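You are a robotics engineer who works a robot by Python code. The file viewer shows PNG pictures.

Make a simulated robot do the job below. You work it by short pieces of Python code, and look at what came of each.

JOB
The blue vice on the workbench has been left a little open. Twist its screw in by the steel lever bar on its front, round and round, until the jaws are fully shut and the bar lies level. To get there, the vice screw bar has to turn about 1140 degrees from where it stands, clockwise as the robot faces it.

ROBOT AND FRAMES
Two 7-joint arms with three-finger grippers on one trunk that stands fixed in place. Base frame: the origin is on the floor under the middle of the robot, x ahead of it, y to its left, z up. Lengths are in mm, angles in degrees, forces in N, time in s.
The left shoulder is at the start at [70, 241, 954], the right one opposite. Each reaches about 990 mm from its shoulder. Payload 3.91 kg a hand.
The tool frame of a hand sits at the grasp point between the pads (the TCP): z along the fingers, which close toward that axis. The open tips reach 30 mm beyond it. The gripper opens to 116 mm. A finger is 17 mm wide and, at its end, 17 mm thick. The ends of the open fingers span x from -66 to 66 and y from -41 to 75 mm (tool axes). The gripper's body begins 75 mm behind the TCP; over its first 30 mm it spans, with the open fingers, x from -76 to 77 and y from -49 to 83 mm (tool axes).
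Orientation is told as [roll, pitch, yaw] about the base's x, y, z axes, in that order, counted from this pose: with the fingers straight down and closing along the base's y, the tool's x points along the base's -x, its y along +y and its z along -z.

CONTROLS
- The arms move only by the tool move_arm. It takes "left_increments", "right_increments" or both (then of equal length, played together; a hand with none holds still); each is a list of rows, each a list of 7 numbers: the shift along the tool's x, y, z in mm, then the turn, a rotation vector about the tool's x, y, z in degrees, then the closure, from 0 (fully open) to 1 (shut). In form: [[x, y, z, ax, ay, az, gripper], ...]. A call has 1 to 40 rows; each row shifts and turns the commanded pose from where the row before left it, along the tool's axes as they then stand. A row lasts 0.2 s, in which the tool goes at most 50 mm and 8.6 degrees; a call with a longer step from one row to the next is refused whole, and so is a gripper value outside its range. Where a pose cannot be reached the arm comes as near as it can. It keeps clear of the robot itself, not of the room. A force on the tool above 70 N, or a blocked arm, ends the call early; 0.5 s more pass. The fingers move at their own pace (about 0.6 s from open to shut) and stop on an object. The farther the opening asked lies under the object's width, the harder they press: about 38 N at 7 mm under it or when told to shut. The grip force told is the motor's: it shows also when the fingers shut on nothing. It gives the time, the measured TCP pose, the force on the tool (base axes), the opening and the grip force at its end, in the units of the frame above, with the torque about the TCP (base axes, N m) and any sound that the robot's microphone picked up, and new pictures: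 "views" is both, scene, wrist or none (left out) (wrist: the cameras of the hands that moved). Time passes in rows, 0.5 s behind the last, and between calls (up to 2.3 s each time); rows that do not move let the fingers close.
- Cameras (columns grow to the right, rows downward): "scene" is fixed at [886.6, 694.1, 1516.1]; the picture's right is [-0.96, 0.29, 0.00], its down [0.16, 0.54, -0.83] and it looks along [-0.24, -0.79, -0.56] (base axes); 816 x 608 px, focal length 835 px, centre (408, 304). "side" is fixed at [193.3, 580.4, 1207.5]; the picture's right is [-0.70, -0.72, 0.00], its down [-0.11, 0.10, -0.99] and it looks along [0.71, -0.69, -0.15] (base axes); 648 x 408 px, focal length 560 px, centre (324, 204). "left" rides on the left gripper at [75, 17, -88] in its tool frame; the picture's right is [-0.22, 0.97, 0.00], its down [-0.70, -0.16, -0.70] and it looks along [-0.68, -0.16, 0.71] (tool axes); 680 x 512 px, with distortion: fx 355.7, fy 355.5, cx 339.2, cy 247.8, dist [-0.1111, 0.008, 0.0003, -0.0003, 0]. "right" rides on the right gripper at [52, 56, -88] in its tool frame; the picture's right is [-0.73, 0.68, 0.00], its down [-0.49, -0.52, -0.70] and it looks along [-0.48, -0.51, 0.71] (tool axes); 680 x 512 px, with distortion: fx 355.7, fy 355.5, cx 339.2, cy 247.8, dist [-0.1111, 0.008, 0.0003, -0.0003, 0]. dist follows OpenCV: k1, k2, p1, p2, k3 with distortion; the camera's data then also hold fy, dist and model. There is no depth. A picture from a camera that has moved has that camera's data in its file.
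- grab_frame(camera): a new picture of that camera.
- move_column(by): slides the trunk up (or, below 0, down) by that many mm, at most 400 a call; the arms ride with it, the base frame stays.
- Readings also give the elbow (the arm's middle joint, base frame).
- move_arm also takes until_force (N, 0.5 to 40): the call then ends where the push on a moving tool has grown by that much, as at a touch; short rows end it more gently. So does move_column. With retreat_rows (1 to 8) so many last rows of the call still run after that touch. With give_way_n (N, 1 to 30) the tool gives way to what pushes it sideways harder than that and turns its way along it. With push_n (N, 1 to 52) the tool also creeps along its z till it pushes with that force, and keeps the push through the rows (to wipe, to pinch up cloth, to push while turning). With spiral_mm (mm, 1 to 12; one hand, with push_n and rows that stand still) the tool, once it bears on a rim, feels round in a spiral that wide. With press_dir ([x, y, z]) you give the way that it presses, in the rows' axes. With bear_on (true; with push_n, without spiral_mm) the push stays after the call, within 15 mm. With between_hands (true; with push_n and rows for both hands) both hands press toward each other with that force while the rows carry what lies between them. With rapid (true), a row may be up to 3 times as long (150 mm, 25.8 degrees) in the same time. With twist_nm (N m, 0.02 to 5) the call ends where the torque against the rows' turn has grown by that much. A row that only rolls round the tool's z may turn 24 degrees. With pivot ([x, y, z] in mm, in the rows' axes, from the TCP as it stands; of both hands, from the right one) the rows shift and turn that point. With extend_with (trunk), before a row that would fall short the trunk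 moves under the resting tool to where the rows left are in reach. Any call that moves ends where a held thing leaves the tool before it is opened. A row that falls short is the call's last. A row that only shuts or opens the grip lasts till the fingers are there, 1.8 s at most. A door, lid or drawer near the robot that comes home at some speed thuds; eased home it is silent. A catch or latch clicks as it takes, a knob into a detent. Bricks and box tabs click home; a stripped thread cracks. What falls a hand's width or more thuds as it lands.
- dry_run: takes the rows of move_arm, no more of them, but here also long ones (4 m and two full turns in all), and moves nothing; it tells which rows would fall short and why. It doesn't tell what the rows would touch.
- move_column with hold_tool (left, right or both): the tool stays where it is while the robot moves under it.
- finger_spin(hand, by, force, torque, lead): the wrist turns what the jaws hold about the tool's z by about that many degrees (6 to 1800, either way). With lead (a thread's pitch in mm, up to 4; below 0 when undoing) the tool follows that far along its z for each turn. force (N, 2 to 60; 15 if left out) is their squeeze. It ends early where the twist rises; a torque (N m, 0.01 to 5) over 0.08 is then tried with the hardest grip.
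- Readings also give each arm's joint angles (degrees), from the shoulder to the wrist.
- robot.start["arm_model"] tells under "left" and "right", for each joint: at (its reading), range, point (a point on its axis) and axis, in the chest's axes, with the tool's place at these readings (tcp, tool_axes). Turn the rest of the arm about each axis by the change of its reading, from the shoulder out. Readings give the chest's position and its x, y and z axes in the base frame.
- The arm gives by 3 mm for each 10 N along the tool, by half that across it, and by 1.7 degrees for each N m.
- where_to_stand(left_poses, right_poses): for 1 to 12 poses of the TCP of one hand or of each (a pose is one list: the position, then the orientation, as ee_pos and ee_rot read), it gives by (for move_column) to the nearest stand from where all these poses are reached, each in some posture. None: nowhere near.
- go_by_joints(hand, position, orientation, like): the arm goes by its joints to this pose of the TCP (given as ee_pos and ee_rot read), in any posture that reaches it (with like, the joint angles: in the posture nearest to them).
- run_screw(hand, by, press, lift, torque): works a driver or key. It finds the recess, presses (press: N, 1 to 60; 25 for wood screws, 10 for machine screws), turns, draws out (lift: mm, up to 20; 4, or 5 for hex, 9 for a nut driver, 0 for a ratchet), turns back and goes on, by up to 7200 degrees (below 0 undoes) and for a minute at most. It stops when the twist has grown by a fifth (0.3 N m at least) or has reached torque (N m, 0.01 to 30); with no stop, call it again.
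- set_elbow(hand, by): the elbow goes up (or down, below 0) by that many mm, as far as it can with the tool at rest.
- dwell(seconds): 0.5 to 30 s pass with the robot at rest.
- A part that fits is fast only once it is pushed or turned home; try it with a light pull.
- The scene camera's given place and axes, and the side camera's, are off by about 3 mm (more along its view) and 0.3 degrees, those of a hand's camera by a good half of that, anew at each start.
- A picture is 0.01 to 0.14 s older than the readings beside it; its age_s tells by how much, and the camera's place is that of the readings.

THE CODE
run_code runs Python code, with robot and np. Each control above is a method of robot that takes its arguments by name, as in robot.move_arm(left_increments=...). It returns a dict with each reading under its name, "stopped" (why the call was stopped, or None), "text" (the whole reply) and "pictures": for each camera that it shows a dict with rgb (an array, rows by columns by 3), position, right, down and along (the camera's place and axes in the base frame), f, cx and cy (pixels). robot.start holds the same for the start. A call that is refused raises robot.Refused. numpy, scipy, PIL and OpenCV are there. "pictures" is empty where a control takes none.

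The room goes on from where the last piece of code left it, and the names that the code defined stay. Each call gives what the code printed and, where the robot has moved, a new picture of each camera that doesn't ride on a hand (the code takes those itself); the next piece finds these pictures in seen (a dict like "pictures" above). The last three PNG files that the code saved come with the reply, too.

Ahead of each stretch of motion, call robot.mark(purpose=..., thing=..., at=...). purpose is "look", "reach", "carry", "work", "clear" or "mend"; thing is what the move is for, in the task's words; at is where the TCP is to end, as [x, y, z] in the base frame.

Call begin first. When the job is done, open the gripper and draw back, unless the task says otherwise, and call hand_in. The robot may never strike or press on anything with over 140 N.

Request:
begin()

```text
The code runs in /workdir/runs/start0.
time_s: 0.0
left_ee_pos: [631.6, 329.3, 1218.0]
left_ee_rot: [0.1, 0.0, -0.1]
left_contact_force: [0.2, -0.3, -0.1]
left_wrist_torque: [0.04, 0.0, 0.01]
left_width: 116.2
left_gripper_force: 0.1
left_joint angles: [148.7, 7.0, -0.4, 33.1, 58.8, -153.8, 58.4]
left_elbow: [288.8, 286.0, 1252.5]
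right_ee_pos: [688.2, -233.0, 1151.2]
right_ee_rot: [0.0, 0.0, 0.0]
right_contact_force: [-0.8, 1.0, -0.1]
right_wrist_torque: [-0.01, -0.01, 0.02]
right_width: 116.0
right_gripper_force: 0.2
right_joint angles: [142.0, 2.1, 8.9, 33.9, 45.6, -138.7, 56.4]
right_elbow: [322.3, -249.5, 1225.3]
trunk travel left (down, up): [-491.0, 349.0]
chest position: [4.5, 0.1, 953.6]
chest axes: [[1.0, -0.0002, -0.0044], [0.0002, 1.0, -0.0003], [0.0044, 0.0003, 1.0]]
at 0 s; pictures: scene, side
```

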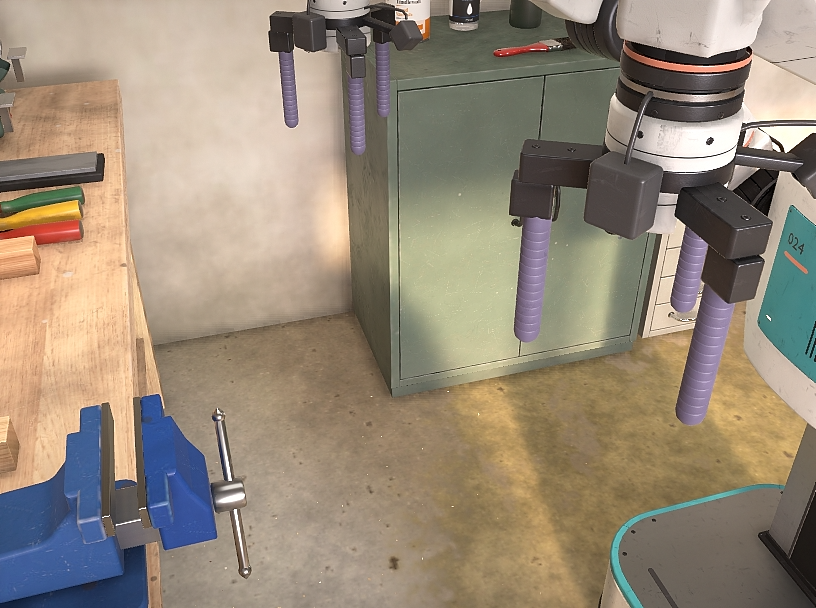

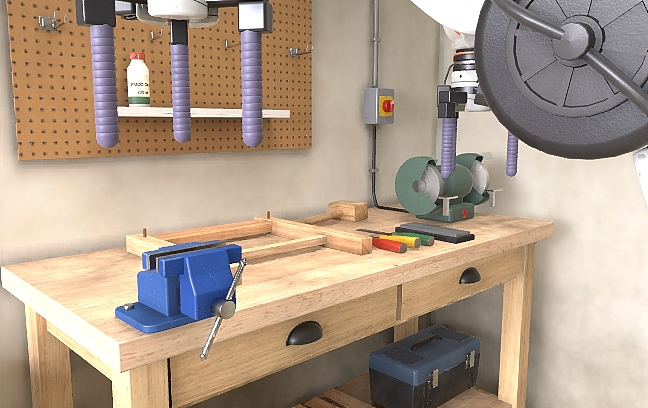

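```python
from PIL import Image
import json
st=robot.start
for k,v in st.items():
    if k not in('pictures','text'): print(k,v)
for k,p in st['pictures'].items():
    print(k,{a:b for a,b in p.items() if a!='rgb'})
def crop(p,box,s,name):
    im=Image.fromarray(np.asarray(p['rgb']).astype('uint8')).crop(box)
    im=im.resize((im.width*s,im.height*s),Image.BICUBIC); im.save(name)
crop(st['pictures']['scene'],(60,380,290,600),4,'a.png')
crop(st['pictures']['side'],(105,225,265,375),6,'b.png')
```

```text
stopped None
time_s 0.0
left_ee_pos [631.6, 329.3, 1218.0]
left_ee_rot [0.1, 0.0, -0.1]
left_contact_force [0.2, -0.3, -0.1]
left_wrist_torque [0.04, 0.0, 0.01]
left_width 116.2
left_gripper_force 0.1
left_joint angles [148.7, 7.0, -0.4, 33.1, 58.8, -153.8, 58.4]
left_elbow [288.8, 286.0, 1252.5]
right_ee_pos [688.2, -233.0, 1151.2]
right_ee_rot [0.0, 0.0, 0.0]
right_contact_force [-0.8, 1.0, -0.1]
right_wrist_torque [-0.01, -0.01, 0.02]
right_width 116.0
right_gripper_force 0.2
right_joint angles [142.0, 2.1, 8.9, 33.9, 45.6, -138.7, 56.4]
right_elbow [322.3, -249.5, 1225.3]
trunk travel left (down, up) [-491.0, 349.0]
chest position [4.5, 0.1, 953.6]
chest axes [[1.0, -0.0002, -0.0044], [0.0002, 1.0, -0.0003], [0.0044, 0.0003, 1.0]]
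arm_model {'left': {'at': [148.65, 6.96, -0.38, 33.05, 58.75, -153.84, 58.4], 'range': [[-66.0, 170.0], [-23.0, 147.0], [-147.0, 147.0], [2.0, 144.0], [-164.0, 164.0], [-164.0, 164.0], [-172.0, 172.0]], 'point': [[65.8, 164.8, 0.7], [65.8, 240.7, 0.7], [122.7, 254.1, 95.1], [283.3, 285.6, 298.5], [380.9, 300.7, 381.4], [618.6, 328.5, 495.5], [619.1, 328.6, 440.5]], 'axis': [[0.0, -1.0, -0.0003], [-0.8563, -0.0002, 0.5164], [-0.5126, -0.1209, -0.8501], [-0.0682, 0.9926, -0.1], [-0.8965, -0.105, -0.4304], [-0.7418, -0.4538, 0.4937], [-0.0084, -0.0005, 1.0]], 'slides': [False, False, False, False, False, False, False], 'tcp': [620.5, 328.6, 270.6], 'tool_axes': [[-1.0, 0.0003, -0.0084], [0.0003, 1.0, 0.0005], [0.0084, 0.0005, -1.0]]}, 'right': {'at': [141.99, 2.05, 8.87, 33.91, 45.56, -138.72, 56.42], 'range': [[-66.0, 170.0], [-23.0, 147.0], [-147.0, 147.0], [2.0, 144.0], [-164.0, 164.0], [-164.0, 164.0], [-172.0, 172.0]], 'point': [[65.8, -165.4, 0.6], [65.8, -241.3, 0.6], [133.7, -245.3, 88.3], [317.8, -249.6, 273.5], [425.6, -247.5, 344.1], [676.3, -232.6, 429.1], [676.7, -232.6, 374.1]], 'axis': [[0.0, -1.0, -0.0003], [0.7906, 0.0002, -0.6123], [0.6119, -0.0361, 0.7901], [-0.1002, 0.9874, 0.1227], [0.9455, 0.0561, 0.3207], [0.7252, -0.4789, -0.4947], [0.0078, 0.0003, -1.0]], 'slides': [False, False, False, False, False, False, False], 'tcp': [678.1, -232.5, 204.1], 'tool_axes': [[-1.0, 0.0002, -0.0078], [0.0002, 1.0, 0.0004], [0.0078, 0.0003, -1.0]]}}
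scene {'position': array([ 886.6,  694.1, 1516.1]), 'right': array([-0.9584,  0.2854,  0.    ]), 'down': array([ 0.1599,  0.5368, -0.8284]), 'along': array([-0.2365, -0.794 , -0.5601]), 'f': 835.2, 'cx': 408.0, 'cy': 304.0, 'age_s': 0.101}
right {'position': array([ 636.1, -175.4, 1240.4]), 'right': array([ 0.732 ,  0.6812, -0.0016]), 'down': array([ 0.4873, -0.5219,  0.7001]), 'along': array([ 0.4761, -0.5134, -0.714 ]), 'f': 355.7, 'cx': 339.2, 'cy': 247.8, 'fy': 355.5, 'dist': array([-0.1111,  0.008 ,  0.0003, -0.0003,  0.    ]), 'model': 'radial', 'age_s': 0.035}
left {'position': array([ 557.9,  347.3, 1306.2]), 'right': array([ 0.2244,  0.9745, -0.0017]), 'down': array([ 0.6965, -0.1591,  0.6997]), 'along': array([ 0.6816, -0.1582, -0.7144]), 'f': 355.7, 'cx': 339.2, 'cy': 247.8, 'fy': 355.5, 'dist': array([-0.1111,  0.008 ,  0.0003, -0.0003,  0.    ]), 'model': 'radial', 'age_s': 0.048}
side {'position': array([ 193.3,  580.4, 1207.5]), 'right': array([-0.6964, -0.7176,  0.    ]), 'down': array([-0.1058,  0.1027, -0.9891]), 'along': array([ 0.7098, -0.6888, -0.1474]), 'f': 560.5, 'cx': 324.0, 'cy': 204.0, 'age_s': 0.087}
at 0 s; pictures: a.png, b.png
```

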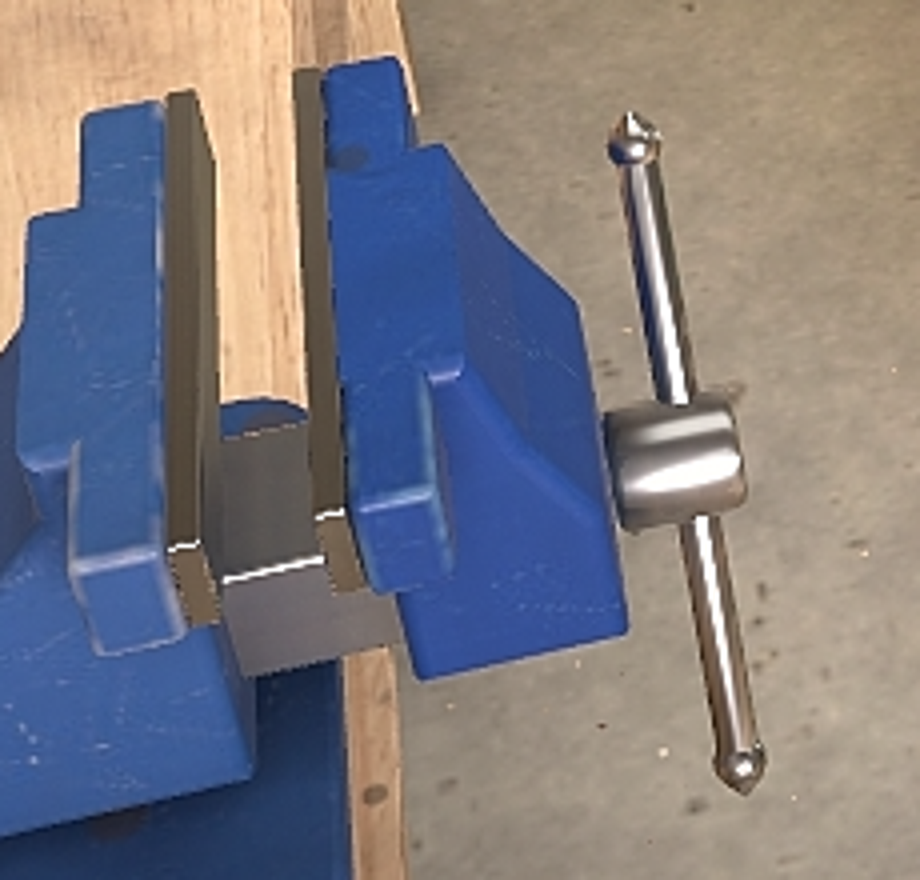

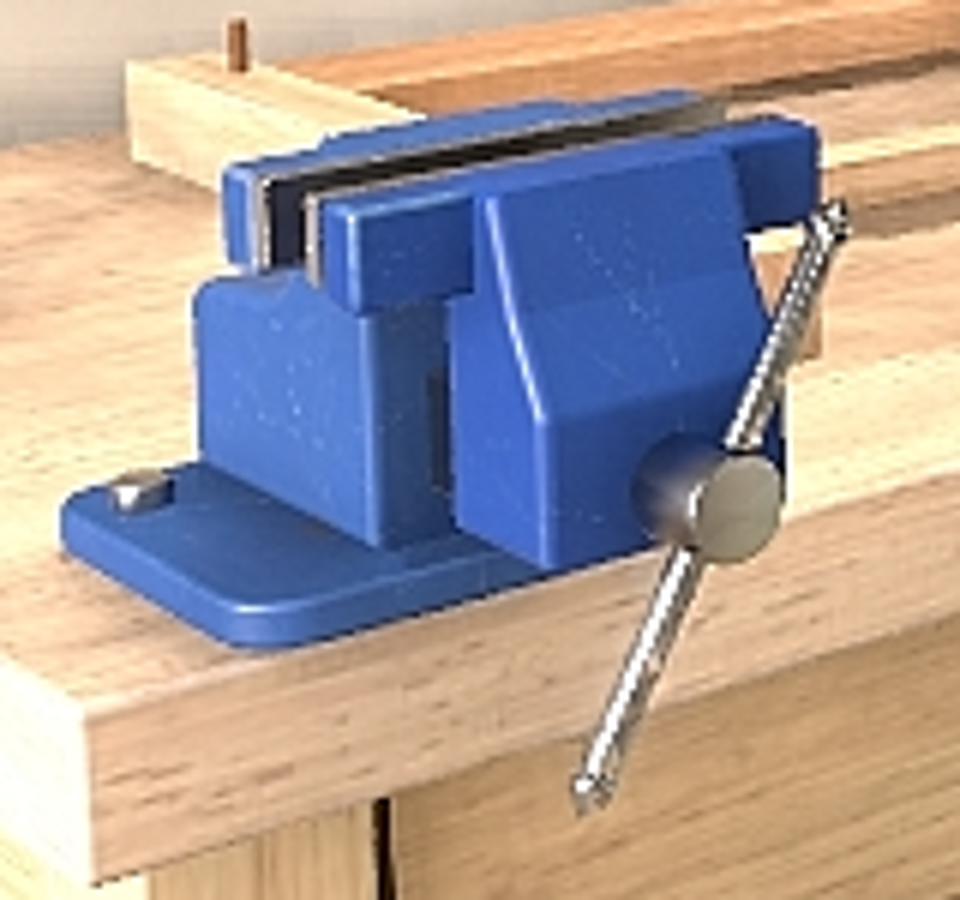

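```python
import cv2
from scipy.spatial.transform import Rotation as Ro
P=st['pictures']
def ray(p,u,v):
    if 'dist' in p:
        K=np.array([[p['f'],0,p['cx']],[0,p['fy'],p['cy']],[0,0,1]])
        x,y=cv2.undistortPoints(np.array([[[u,v]]],float),K,np.array(p['dist']))[0,0]
    else: x,y=(u-p['cx'])/p['f'],(v-p['cy'])/p['f']
    d=np.array(p['along'])+x*np.array(p['right'])+y*np.array(p['down'])
    return np.array(p['position']),d/np.linalg.norm(d)
def tri(rs):
    A=np.zeros((3,3));b=np.zeros(3)
    for o,d in rs:
        M=np.eye(3)-np.outer(d,d);A+=M;b+=M@o
    X=np.linalg.solve(A,b)
    return X,[float(np.linalg.norm(np.cross(X-o,d))) for o,d in rs]
def proj(p,X):
    d=np.array(X)-p['position'];c=np.array([d@p['right'],d@p['down'],d@p['along']])
    if 'dist' in p:
        K=np.array([[p['f'],0,p['cx']],[0,p['fy'],p['cy']],[0,0,1]])
        return cv2.projectPoints(c[None],np.zeros(3),np.zeros(3),K,np.array(p['dist']))[0][0,0]
    return np.array([p['cx']+p['f']*c[0]/c[2],p['cy']+p['f']*c[1]/c[2]])
def sc(u,v): return ray(P['scene'],60+u/4,380+v/4)
def sd(u,v): return ray(P['side'],105+u/6,225+v/6)
np.set_printoptions(precision=2,suppress=True)
for n,a,b in [('top',(634,142),(830,222)),('bot',(740,766),(592,790)),('hubface',(741,452),(737,508)),('jawF near',(328,515),(312,198)),('jawB near',(182,548),(262,180)),('jawF far',(307,70),(765,117)),('jawB far',(180,92),(712,100)),('front bot near',(625,632),(545,570))]:
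    print(n,*tri([sc(*a),sd(*b)]))
Image.fromarray(P['left']['rgb']).save('a.png');Image.fromarray(P['right']['rgb']).save('b.png')
```

```text
top [888.63  79.31 990.88] [1.051495367628387, 1.0514953676285292]
bot [888.12 155.74 859.22] [0.7951141817461211, 0.7951141817461516]
hubface [875.92 119.5  925.99] [0.1354906289772022, 0.1354906289770264]
jawF near [ 959.23  187.55 1002.68] [0.16264339861306631, 0.16264339861315424]
jawB near [ 987.5   186.96 1001.99] [0.21176063947947005, 0.2117606394797853]
jawF far [ 959.63   48.64 1003.49] [2.280631501109838, 2.280631501110115]
jawB far [ 988.13   47.31 1003.28] [1.8052151712605236, 1.8052151712603286]
front bot near [908.43 154.28 911.05] [1.3437670075053578, 1.3437670075052262]
at 0 s; pictures: a.png, b.png
```

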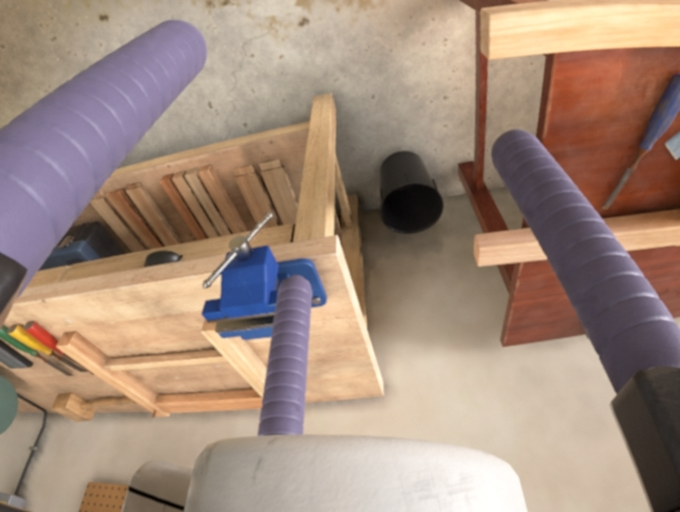

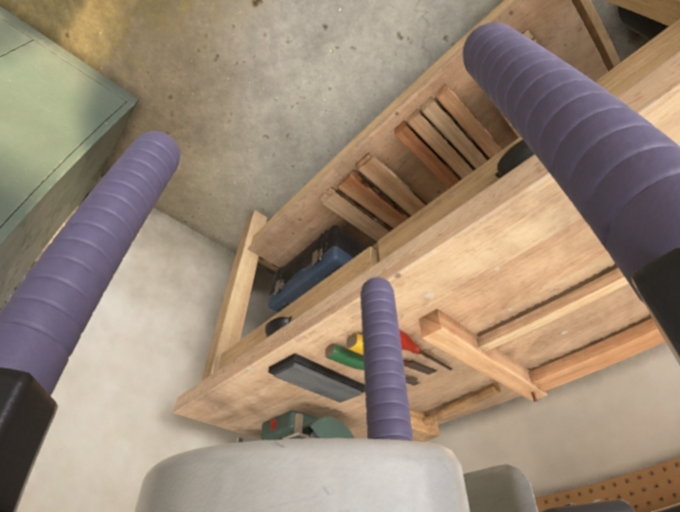

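```python
def avg(cam,n=6):
    fr=[robot.grab_frame(camera=cam) for _ in range(n)]
    ps=[f['pictures'][cam] for f in fr]
    p=dict(ps[-1]);p['rgb']=np.mean([q['rgb'].astype(float) for q in ps],0).round().astype('uint8');return p
S0=avg('scene');D0=avg('side');L0=avg('left')
crop(S0,(190,395,280,590),6,'a.png')
crop(D0,(185,245,265,370),9,'b.png')
crop(L0,(190,195,340,345),6,'c.png')
```

```text
at 0 s; pictures: a.png, b.png, c.png
```

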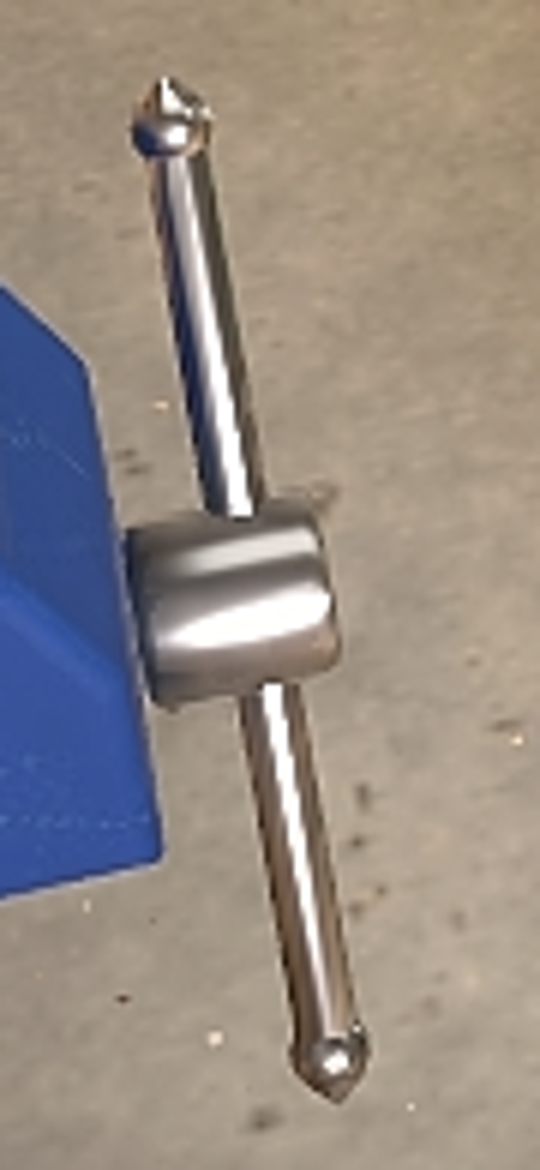

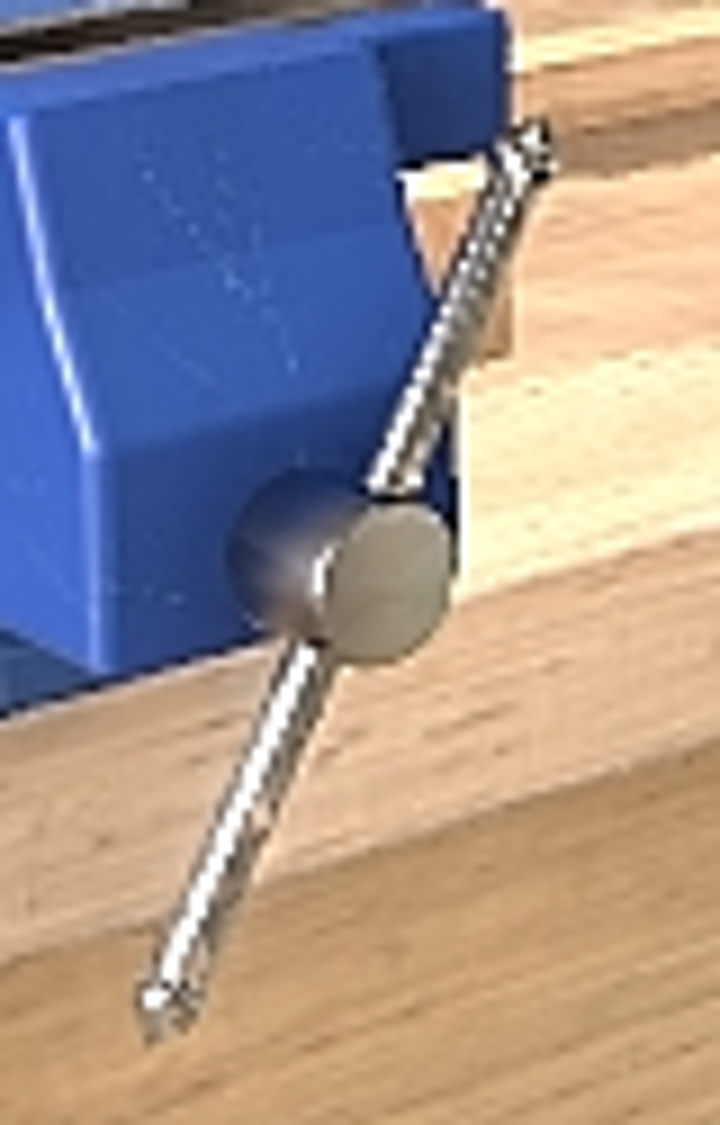

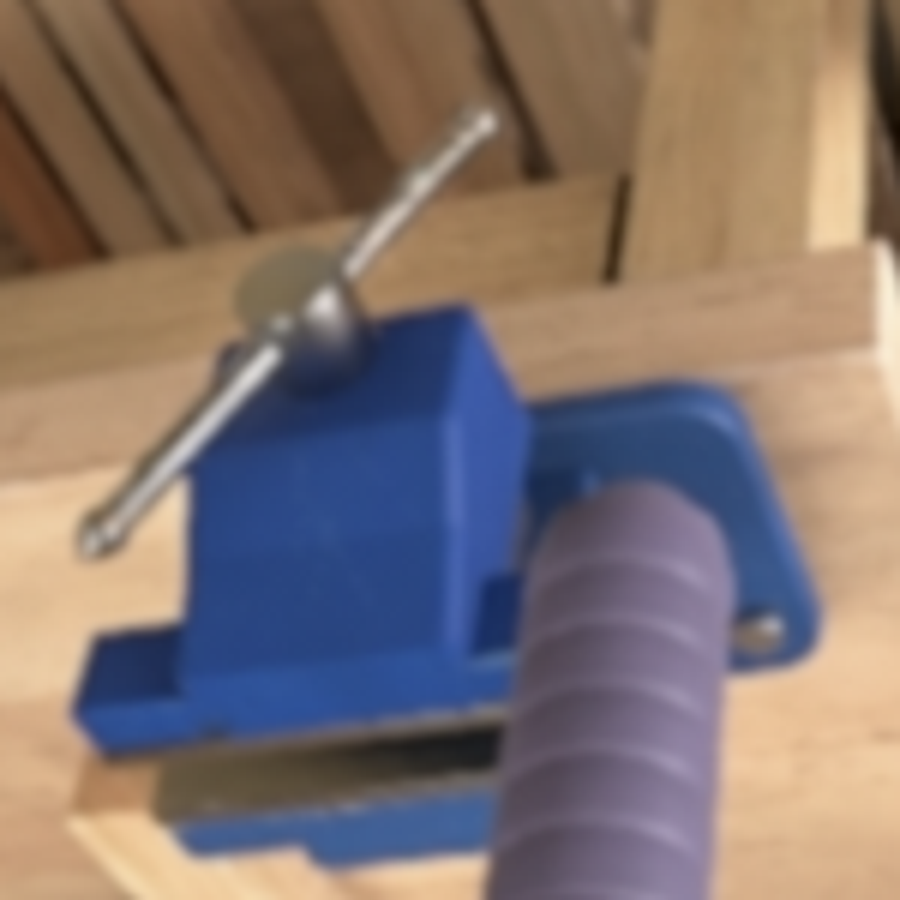

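```python
s_=lambda u,v: ray(S0,190+u/6,395+v/6)
d_=lambda u,v: ray(D0,185+u/9,245+v/9)
l_=lambda u,v: ray(L0,190+u/6,195+v/6)
for n,a,b,c in [('top',(172,126),(526,157),(100,537)),('bot',(331,1058),(170,1005),(481,123)),('hubface',(331,585),(388,582),(287,290)),('frontbot',(160,858),(102,674),(468,305))]:
    print(n,*tri([s_(*a),d_(*b),l_(*c)]), tri([s_(*a),d_(*b)])[0],tri([s_(*a),l_(*c)])[0])
print('bench corner',*tri([sd(88,715),l_(876,350)]))
def onpl(r,ax,val):
    o,d=r;return o+d*(val-o[ax])/d[ax]
print('gap',onpl(sc(198,545),2,1002.5),onpl(sc(314,518),2,1002.5),onpl(sc(194,91),2,1002.5),onpl(sc(294,70),2,1002.5))
print('hub back',onpl(s_(133,620),2,925),onpl(s_(331,585),2,925), 'face top edge',onpl(s_(90,365),2,946))
R0=np.diag([-1.,1,-1])
def Rof(rot): return Ro.from_euler('xyz',rot,degrees=True).as_matrix()@R0
def rotof(R): return Ro.from_matrix(R@R0.T).as_euler('xyz',degrees=True)
for h in('left','right'):
    p=np.array(st[h+'_ee_pos']);R=Rof(st[h+'_ee_rot'])
    for a in(90,210,330):
        X=p+R@np.array([66.5*np.cos(np.radians(a)),66.5*np.sin(np.radians(a)),21.5])
        print(h,a,proj(S0,X),proj(D0,X))
M=st['arm_model']['left']
def fk(q):
    R=np.eye(3);t=np.zeros(3);pts=[]
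    for i in range(7):
        a=np.array(M['axis'][i]);p=np.array(M['point'][i]);pts.append(R@p+t)
        Ri=Ro.from_rotvec(a/np.linalg.norm(a)*np.radians(q[i]-M['at'][i])).as_matrix()
        t=t+R@(p-Ri@p);R=R@Ri
    C=np.array(st['chest axes']).T;c=np.array(st['chest position'])
    return C@(R@np.array(M['tcp'])+t)+c, C@R@np.array(M['tool_axes']).T,[C@p+c for p in pts]
print(fk(M['at']))
crop(S0,(490,280,740,440),4,'a.png');crop(D0,(80,100,280,160),5,'b.png');crop(S0,(270,90,410,170),6,'c.png')
```

```text
top [888.55  78.96 990.1 ] [0.9348989799402374, 1.1503587701302824, 0.2526087422281197] [888.56  79.18 990.15] [888.26  78.72 990.64]
bot [887.91 155.51 859.16] [0.7642884745283728, 0.749665011946685, 0.046605409375156726] [887.94 155.51 859.18] [887.69 155.45 859.77]
hubface [876.4  118.67 926.24] [0.5361038216486959, 0.6511072720998153, 1.0087053180060537] [875.94 118.92 925.92] [876.09 119.3  927.46]
frontbot [907.79 153.13 910.39] [0.8394527070440728, 1.5539926370260366, 1.1572770240673442] [908.03 153.92 910.99] [907.79 151.73 909.51]
bench corner [979.66 243.66 876.35] [0.13708746911726044, 0.13708746911725733]
gap [ 984.35  187.86 1002.5 ] [ 961.96  187.17 1002.5 ] [ 985.01   44.05 1002.5 ] [ 962.43   42.93 1002.5 ]
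hub back [906.56 116.22 925.  ] [875.87 117.7  925.  ] face top edge [907.07  79.81 946.  ]
left 90 [687.23 415.93] [103.75 134.47]
left 210 [524.58 334.09] [179.96 131.85]
left 330 [681.17 305.78] [250.72 133.85]
right 90 [359.06 150.84] [446.25 170.7 ]
right 210 [293.2  124.18] [450.55 165.12]
right 330 [384.91 114.09] [511.66 169.15]
(array([ 626.26,  328.66, 1221.37]), array([[-1.,  0.,  0.],
       [ 0.,  1.,  0.],
       [-0.,  0., -1.]]), [array([ 70.34, 164.89, 953.96]), array([ 70.35, 240.79, 953.94]), array([ 127.67,  254.2 , 1048.08]), array([ 289.17,  285.73, 1250.77]), array([ 387.14,  300.84, 1333.23]), array([ 625.35,  328.62, 1446.28]), array([ 625.6 ,  328.71, 1391.28])])
at 0 s; pictures: a.png, b.png, c.png
```

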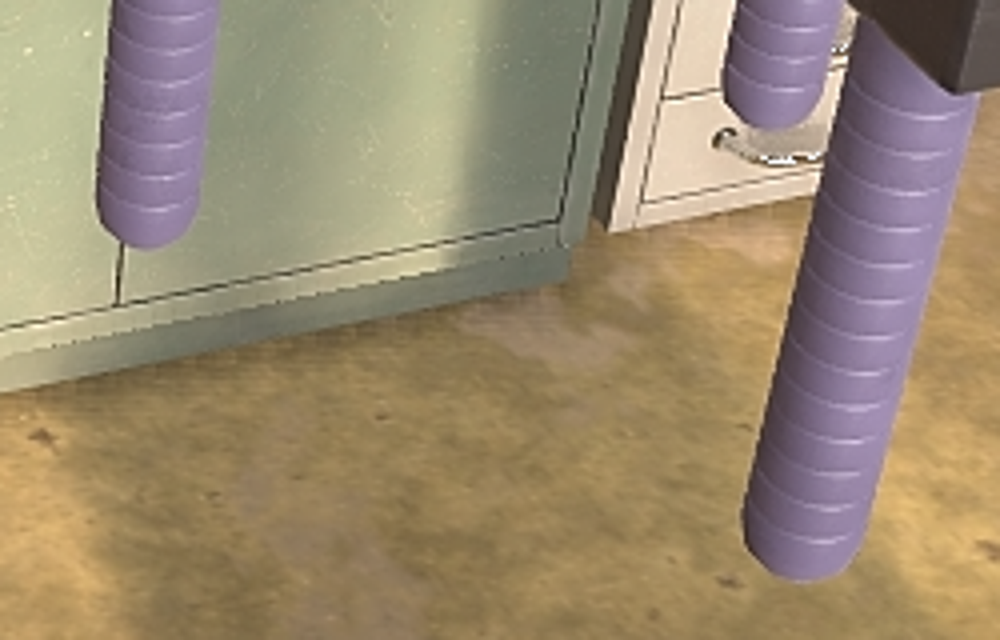

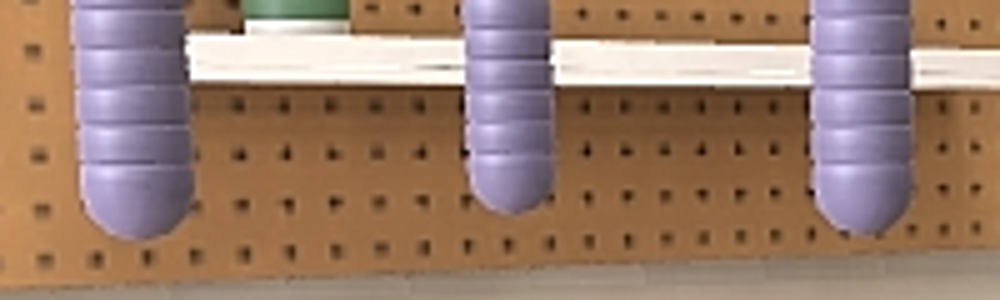

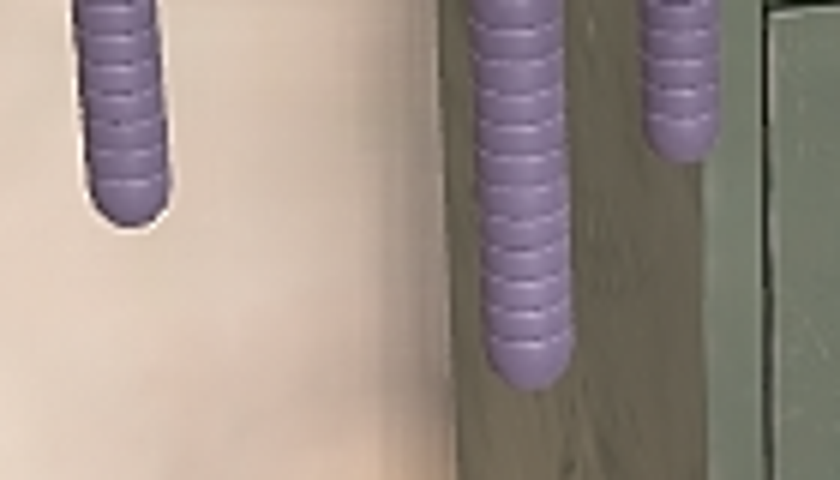

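```python
C=np.array([888.2,117.5,925.0]);RAD=52.;PITCH=7.0
def circ(a,x,r=None):
    r=RAD if r is None else r
    return np.array([x,C[1]-r*np.sin(np.radians(a)),C[2]+r*np.cos(np.radians(a))])
def rows_from(p,R,poses,g):
    out=[]
    for i,(p2,R2) in enumerate(poses):
        gi=g[i] if hasattr(g,'__len__') else g
        out.append([*map(float,R.T@(p2-p)),*map(float,Ro.from_matrix(R.T@R2).as_rotvec(degrees=True)),float(gi)]);p,R=p2,R2
    return out
def ik(q,p,R):
    q=np.array(q,float)
    for _ in range(12):
        p0,Ra,_p=fk(q);e=np.r_[p-p0,300*Ro.from_matrix(R@Ra.T).as_rotvec()]
        if np.linalg.norm(e)<.05:break
        J=[]
        for i in range(7):
            d=q.copy();d[i]+=.01;p1,R1,_p=fk(d);J.append(np.r_[p1-p0,300*Ro.from_matrix(R1@Ra.T).as_rotvec()]/.01)
        J=np.array(J).T;q+=J.T@np.linalg.solve(J@J.T+.01*np.eye(6),e)
    return q
p0=np.array(st['left_ee_pos']);Rs=Rof(st['left_ee_rot'])
def approach(Rt,n=20):
    p3=circ(-12,815.);p1=p0+np.array([30,-70,-80]);p2=p3-np.array([90,0,0])
    rv=Ro.from_matrix(Rt@Rs.T).as_rotvec();out=[]
    for i in range(1,n+1):
        t=i/n;s=t*t*(3-2*t)
        out.append(((1-s)**3*p0+3*(1-s)**2*s*p1+3*(1-s)*s*s*p2+s**3*p3,Ro.from_rotvec(rv*s).as_matrix()@Rs))
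    return out
for roll in(-60,-30,0,30,60):
    Rt=Ro.from_euler('x',roll,degrees=True).as_matrix()@Rof([0,-90,0])
    q=np.array(M['at']);Q=[]
    for p,R in approach(Rt): q=ik(q,p,R);Q.append(q)
    print(roll,'end',q,'maxstep',np.abs(np.diff(Q,axis=0)).max(0),fk(q)[2][3])
    Q=[]
    for a in range(-12,360,15): q=ik(q,circ(a,880),Rt);Q.append(q)
    print('   ',np.min(Q,0),np.max(Q,0))
Rt=Rof([0,-90,0]);print(Rt)
poses=approach(Rt)+[(circ(a,870+a/360*22),Rt) for a in range(-12,360,20)]
print(robot.dry_run(left_increments=rows_from(p0,Rs,poses,1))['text'])
```

```text
-60 end [136.61  16.59  30.55 101.33  -2.98  63.73   1.7 ] maxstep [ 6.64  7.55  8.14  8.42 10.09 17.92  7.83] [ 337.52  330.53 1195.96]
    [120.05   6.35  28.25  83.25 -11.57  54.64   0.7 ] [130.38  17.03  33.53  88.58   2.11  63.94   9.1 ]
-30 end [143.66   0.16  15.59 101.33   0.78  58.24  -5.79] maxstep [ 4.53  2.7   4.17  8.4   5.95 15.35  7.02] [ 314.82  232.98 1233.55]
    [125.75  -7.47  11.36  83.25  -6.64  49.95  -8.92] [136.37   1.86  17.01  88.58   8.33  60.25  -0.27]
0 end [146.43 -17.68   1.93 101.32   2.28  52.41 -11.55] maxstep [ 3.73  2.08  1.9   8.36  6.48 14.73  7.88] [ 292.11  127.24 1229.51]
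    [127.17 -23.12  -4.86  83.25  -3.07  44.57 -16.59] [138.06 -14.51   0.54  88.58  13.42  55.53  -7.78]
30 end [144.75 -34.67 -12.12 101.32   0.86  47.43 -16.92] maxstep [ 3.87  3.73  2.35  8.29  7.02 14.45  8.63] [ 274.09   35.78 1187.33]
    [123.74 -37.78 -21.28  83.24  -1.96  38.58 -24.31] [135.83 -29.28 -15.94  88.57  15.92  50.82 -15.06]
60 end [137.94 -48.6  -28.2  101.32  -2.89  44.22 -24.1 ] maxstep [ 5.36  6.14  4.96  8.19  7.49 14.16  9.26] [ 263.19  -26.72 1125.  ]
    [116.22 -48.48 -38.03  83.24  -3.14  33.91 -35.25] [129.59 -40.24 -32.24  88.57  15.59  47.17 -24.19]
[[-0.  0.  1.]
 [ 0.  1.  0.]
 [-1.  0. -0.]]
every row is in reach
at 0 s; pictures: scene, side
```

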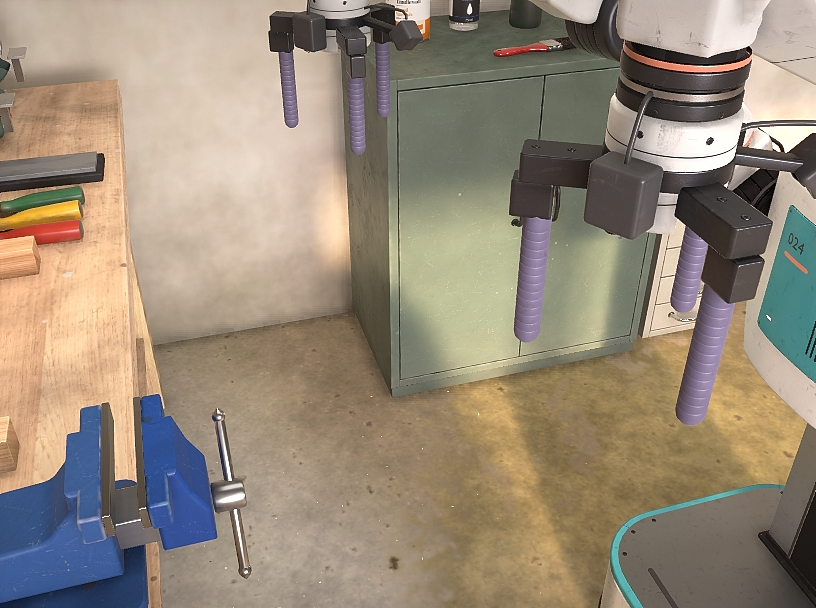

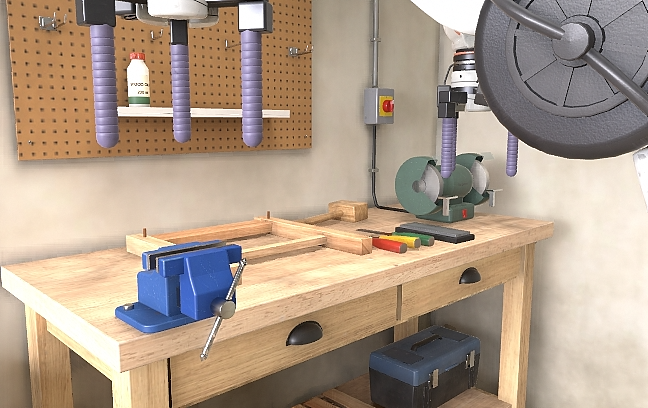

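```python
Rt=Ro.from_euler('x',-30,degrees=True).as_matrix()@Rof([0,-90,0])
poses=approach(Rt)
t=robot.dry_run(left_increments=rows_from(p0,Rs,poses+[(circ(a,870+a/360*22),Rt) for a in range(-12,360,20)],1))['text'];print(t)
def show(r):
    print({k:r[k] for k in r if k.startswith('left') or k in('stopped','time_s','chest position')})
if 'every row is in reach' in t:
    robot.mark(purpose='reach',thing='steel lever bar of the vice',at=[float(v) for v in circ(-12,869.5)])
    g=np.clip(np.arange(1,21)/12,0,1)
    r=robot.move_arm(left_increments=rows_from(p0,Rs,poses,g),views='wrist');print(r['text'])
    cmd=poses[-1][0].copy()
    Image.fromarray(r['pictures']['left']['rgb']).save('a.png')
    print(cmd,rotof(Rt))
```

```text
every row is in reach
time_s: 3.3
left_ee_pos: [694.6, 208.2, 1074.6]
left_ee_rot: [-18.3, -39.6, 18.5]
left_contact_force: [-0.4, -1.3, -0.6]
left_wrist_torque: [0.05, 0.0, -0.04]
left_width: 19.6
left_gripper_force: 0.0
left_joint angles: [170.2, -16.5, -12.8, 97.8, 56.3, -45.3, -6.0]
left_elbow: [160.0, 140.2, 1301.3]
left hand out of reach, approached as far as the arm can: row 10 (row 10: the arm would meet the robot's body; short by 11.0 mm and 2.0 degrees)
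right_ee_pos: [687.9, -232.9, 1151.6]
right_ee_rot: [0.0, 0.0, 0.0]
right_contact_force: [-0.2, -0.9, 1.0]
right_wrist_torque: [0.0, 0.02, 0.01]
right_width: 116.0
right_gripper_force: 0.1
right_joint angles: [141.9, 2.1, 8.8, 33.9, 45.5, -138.7, 56.4]
right_elbow: [324.5, -249.7, 1223.4]
left joints allow a turn about the tool's z of: [160.0, -10.0]
trunk travel left (down, up): [-491.0, 349.0]
chest position: [3.8, -0.9, 953.6]
chest axes: [[1.0, 0.0, -0.0039], [0.0, 1.0, 0.0006], [0.0039, -0.0006, 1.0]]
[815.   128.31 975.86] [-90. -60.  90.]
at 3 s; pictures: scene, side, a.png
```

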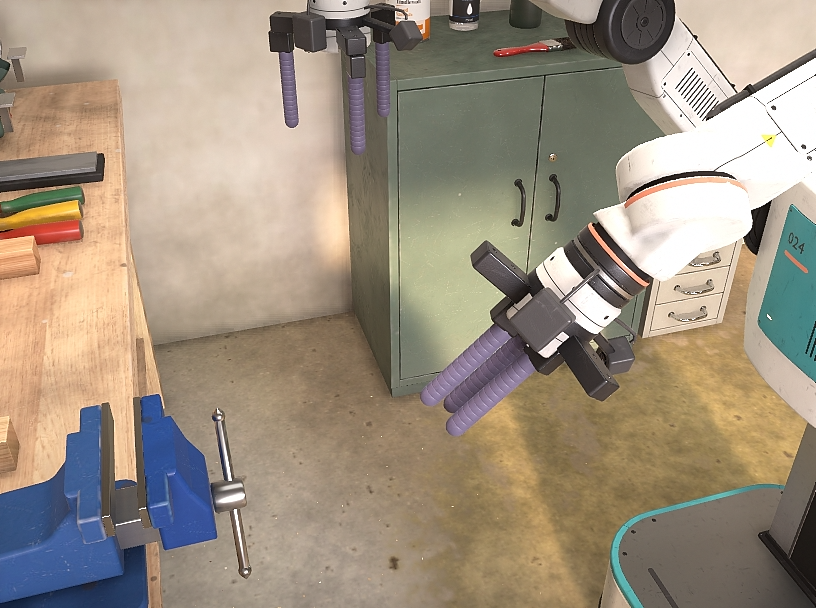

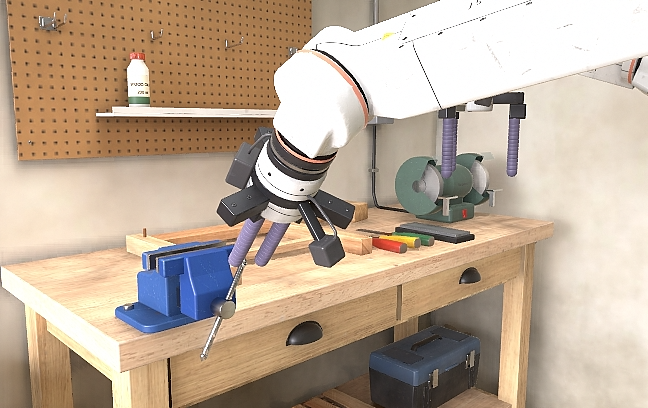

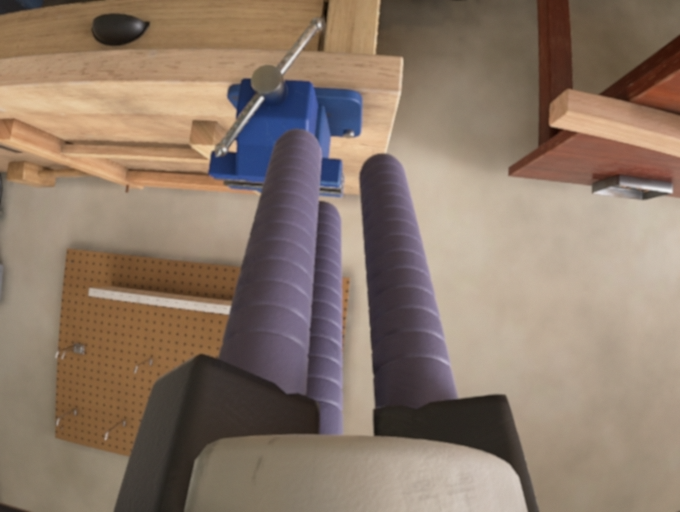

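```python
pc=np.array(r['left_ee_pos']);Rc=Rof(r['left_ee_rot']);qc=np.array(r['left_joint angles'])
L1=r['pictures']['left']
def app2(Rt,n=14,x=830.):
    p3=circ(-12,x);p1=pc+np.array([40,-25,-35]);p2=p3-np.array([50,0,0])
    rv=Ro.from_matrix(Rt@Rc.T).as_rotvec();out=[]
    for i in range(1,n+1):
        t=i/n;s=t*t*(3-2*t)
        out.append(((1-s)**3*pc+3*(1-s)**2*s*p1+3*(1-s)*s*s*p2+s**3*p3,Ro.from_rotvec(rv*s).as_matrix()@Rc))
    return out
for roll in(-60,-45,-30,-15,0):
    R_=Ro.from_euler('x',roll,degrees=True).as_matrix()@Rof([0,-90,0])
    q=qc.copy();Q=[]
    for p,R in app2(R_): q=ik(q,p,R);Q.append(q)
    print(roll,'end',q,np.min(Q,0),np.max(Q,0))
    print(robot.dry_run(left_increments=rows_from(pc,Rc,app2(R_)+[(circ(a,870+a/360*22),R_) for a in range(-12,360,20)],1))['text'])
for X in([888.5,79,990.1],[887.9,155.5,859.2],[876.2,117.5,925]):print(proj(L1,X))
crop(L1,(190,0,390,200),5,'a.png')
```

```text
-60 end [127.47  25.54  43.28  98.2   -5.85  64.9  -12.62] [127.47 -16.2  -12.66  97.45  -5.85 -44.21 -44.6 ] [169.44  29.27  43.28 106.49  67.88  64.9   -6.29]
every row is in reach
-45 end [131.06  21.69  37.69  98.2   -4.35  63.65 -21.45] [131.06 -16.26 -12.67  97.46  -4.35 -44.16 -47.95] [169.44  25.2   37.69 106.36  66.05  63.65  -6.42]
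every row is in reach
-30 end [134.47  17.06  31.93  98.2   -2.79  62.14 -29.49] [134.47 -16.32 -12.67  97.46  -2.79 -44.13 -50.27] [169.45  20.54  31.94 106.2   64.21  62.14  -6.54]
every row is in reach
-15 end [137.51  11.76  26.21  98.2   -1.27  60.39 -36.89] [137.51 -16.38 -12.68  97.46  -1.27 -44.11 -51.82] [169.45  15.41  26.63 105.99  62.36  60.39  -6.65]
left hand would fall short: row 2 (row 2: the arm would meet the robot's body; short by 6.0 mm and 2.0 degrees; another posture of the arm reaches the last pose; with extend_with the robot looks for a place from which the rows are in reach)
0 end [140.06   5.96  20.63  98.2    0.11  58.47 -43.8 ] [140.06 -16.6  -12.69  97.44   0.11 -44.1  -52.82] [169.44   9.95  21.95 105.74  60.51  58.47  -6.75]
left hand would fall short: row 2, 3, 4, 5, 6, 7, 8, 9, 10, 11, 12, 13 (row 2: the arm would meet the robot's body; short by 7.0 mm and 2.0 degrees; another posture of the arm reaches the last pose; with extend_with the robot looks for a place from which the rows are in reach)
[219.58 149.85]
[315.62  23.89]
[264.9   78.67]
at 3 s; pictures: scene, side, a.png
```

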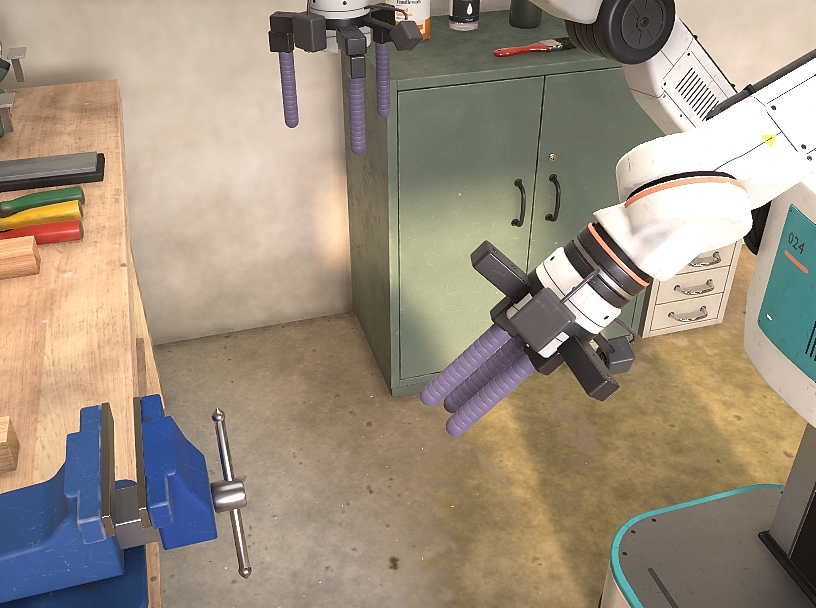

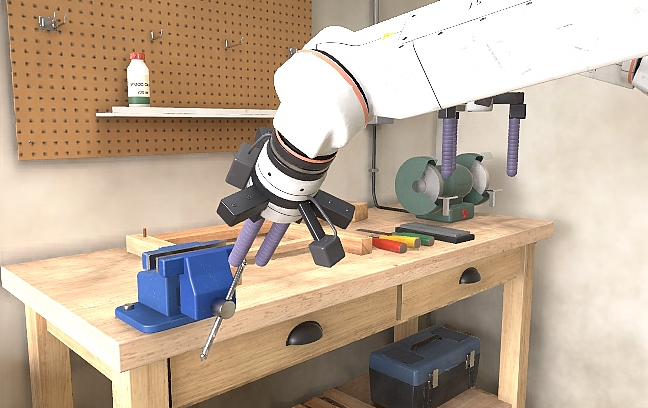

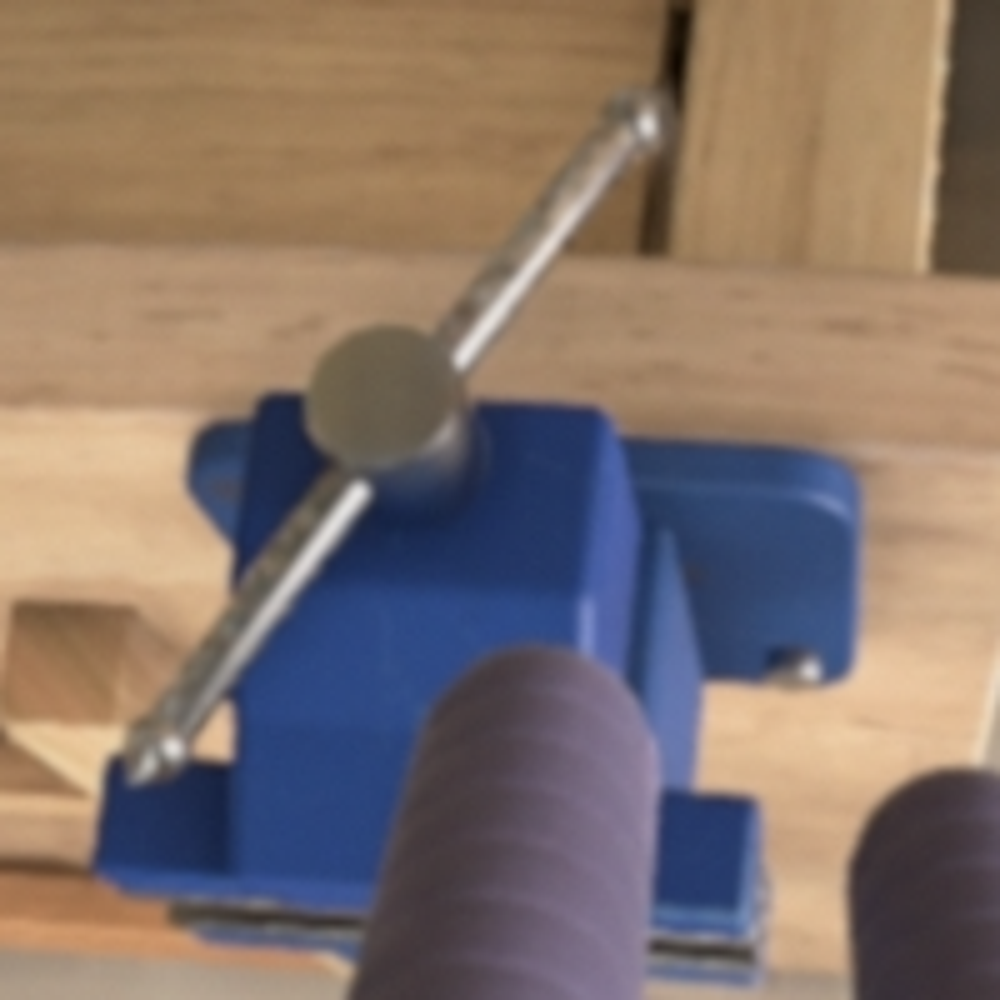

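```python
Rt=Ro.from_euler('x',-50,degrees=True).as_matrix()@Rof([0,-90,0])
poses=app2(Rt)
robot.mark(purpose='reach',thing='steel lever bar of the vice',at=[float(v) for v in circ(-12,869.5)])
r=robot.move_arm(left_increments=rows_from(pc,Rc,poses,1),views='wrist');print(r['text'])
cmd=poses[-1][0].copy()
Image.fromarray(r['pictures']['left']['rgb']).save('a.png')
print(cmd,rotof(Rt));print(Rof(r['left_ee_rot']))
```

```text
time_s: 6.6
left_ee_pos: [829.6, 126.7, 976.9]
left_ee_rot: [-90.1, -40.0, 90.1]
left_contact_force: [0.3, -0.5, -0.8]
left_wrist_torque: [0.02, 0.0, -0.02]
left_width: 8.6
left_gripper_force: 37.8
left_joint angles: [134.0, 18.9, 34.0, 99.1, -3.5, 63.4, -12.2]
left_elbow: [346.6, 346.0, 1182.1]
right_ee_pos: [688.3, -231.8, 1151.8]
right_ee_rot: [0.0, 0.0, 0.0]
right_contact_force: [0.5, 0.9, 0.1]
right_wrist_torque: [0.03, -0.02, 0.01]
right_width: 116.0
right_gripper_force: 0.1
right_joint angles: [142.1, 2.1, 8.8, 34.2, 45.4, -138.5, 56.3]
right_elbow: [321.2, -249.3, 1228.6]
left joints allow a turn about the tool's z of: [100.0, -270.0]
trunk travel left (down, up): [-491.0, 349.0]
chest position: [4.6, -0.4, 954.5]
chest axes: [[1.0, 0.0, -0.0047], [0.0, 1.0, 0.0001], [0.0047, -0.0001, 1.0]]
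[830.   128.31 975.86] [-90. -40.  90.]
[[ 0.    0.    1.  ]
 [-0.77  0.64  0.  ]
 [-0.64 -0.77  0.  ]]
at 7 s; pictures: scene, side, a.png
```

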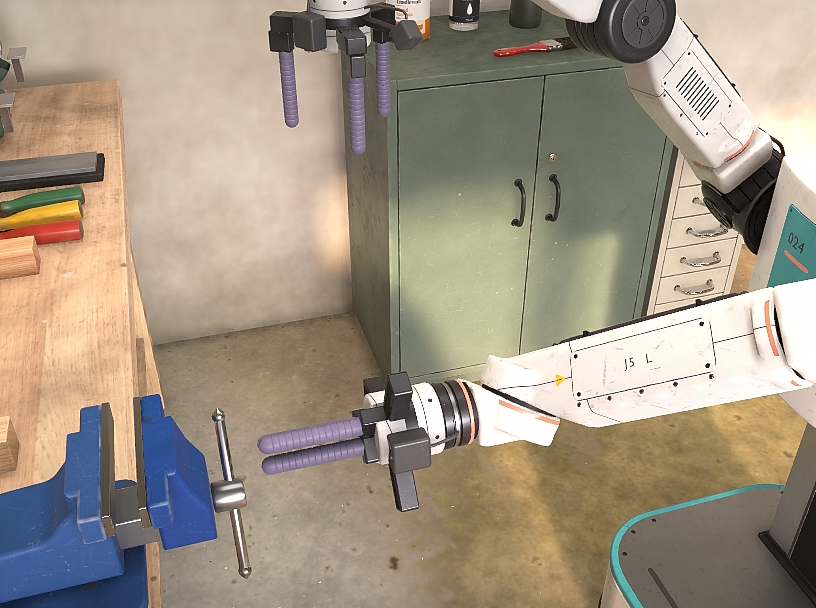

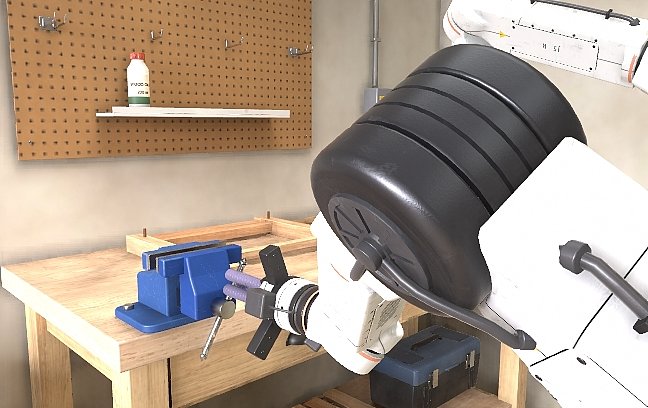

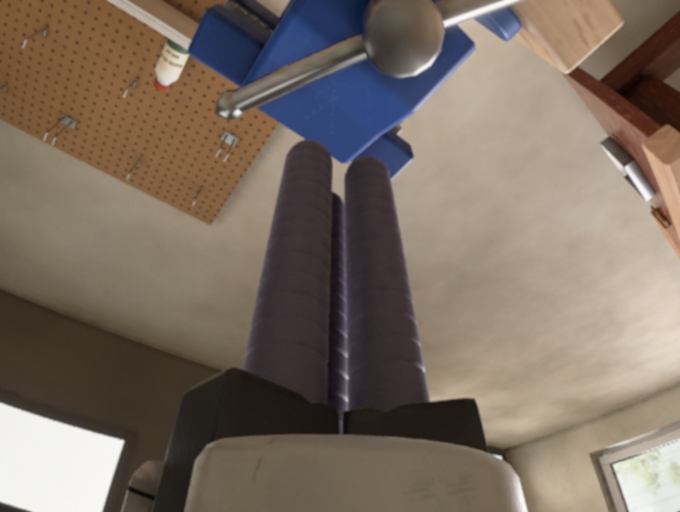

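```python
S1=avg('scene');L2=avg('left',3)
def tips(r):
    p=np.array(r['left_ee_pos']);R=Rof(r['left_ee_rot'])
    return [p+R@np.array([12.8*np.cos(np.radians(a)),12.8*np.sin(np.radians(a)),21.5]) for a in(90,210,330)]
for X in tips(r): print(X,(proj(S1,X)-[190,395])*6,proj(L2,X))
for X in([888.5,79,990.1],[876.2,117.5,925]):print(proj(L2,X))
print(onpl(ray(L2,405,35),0,876.2),onpl(ray(L2,229,104),0,888.3))
crop(S1,(190,395,340,525),6,'a.png');crop(L2,(200,0,480,220),4,'b.png')
```

```text
[851.11 134.94 967.12] [479.88 436.26] [370.14 181.84]
[851.08 131.09 988.96] [462.6  313.69] [327.02 213.77]
[851.11 114.11 974.71] [454.46 307.28] [311.64 166.54]
[228.19 103.  ]
[405.21  35.87]
[876.2  117.26 924.84] [888.3   79.5  990.19]
at 10 s; pictures: a.png, b.png
```

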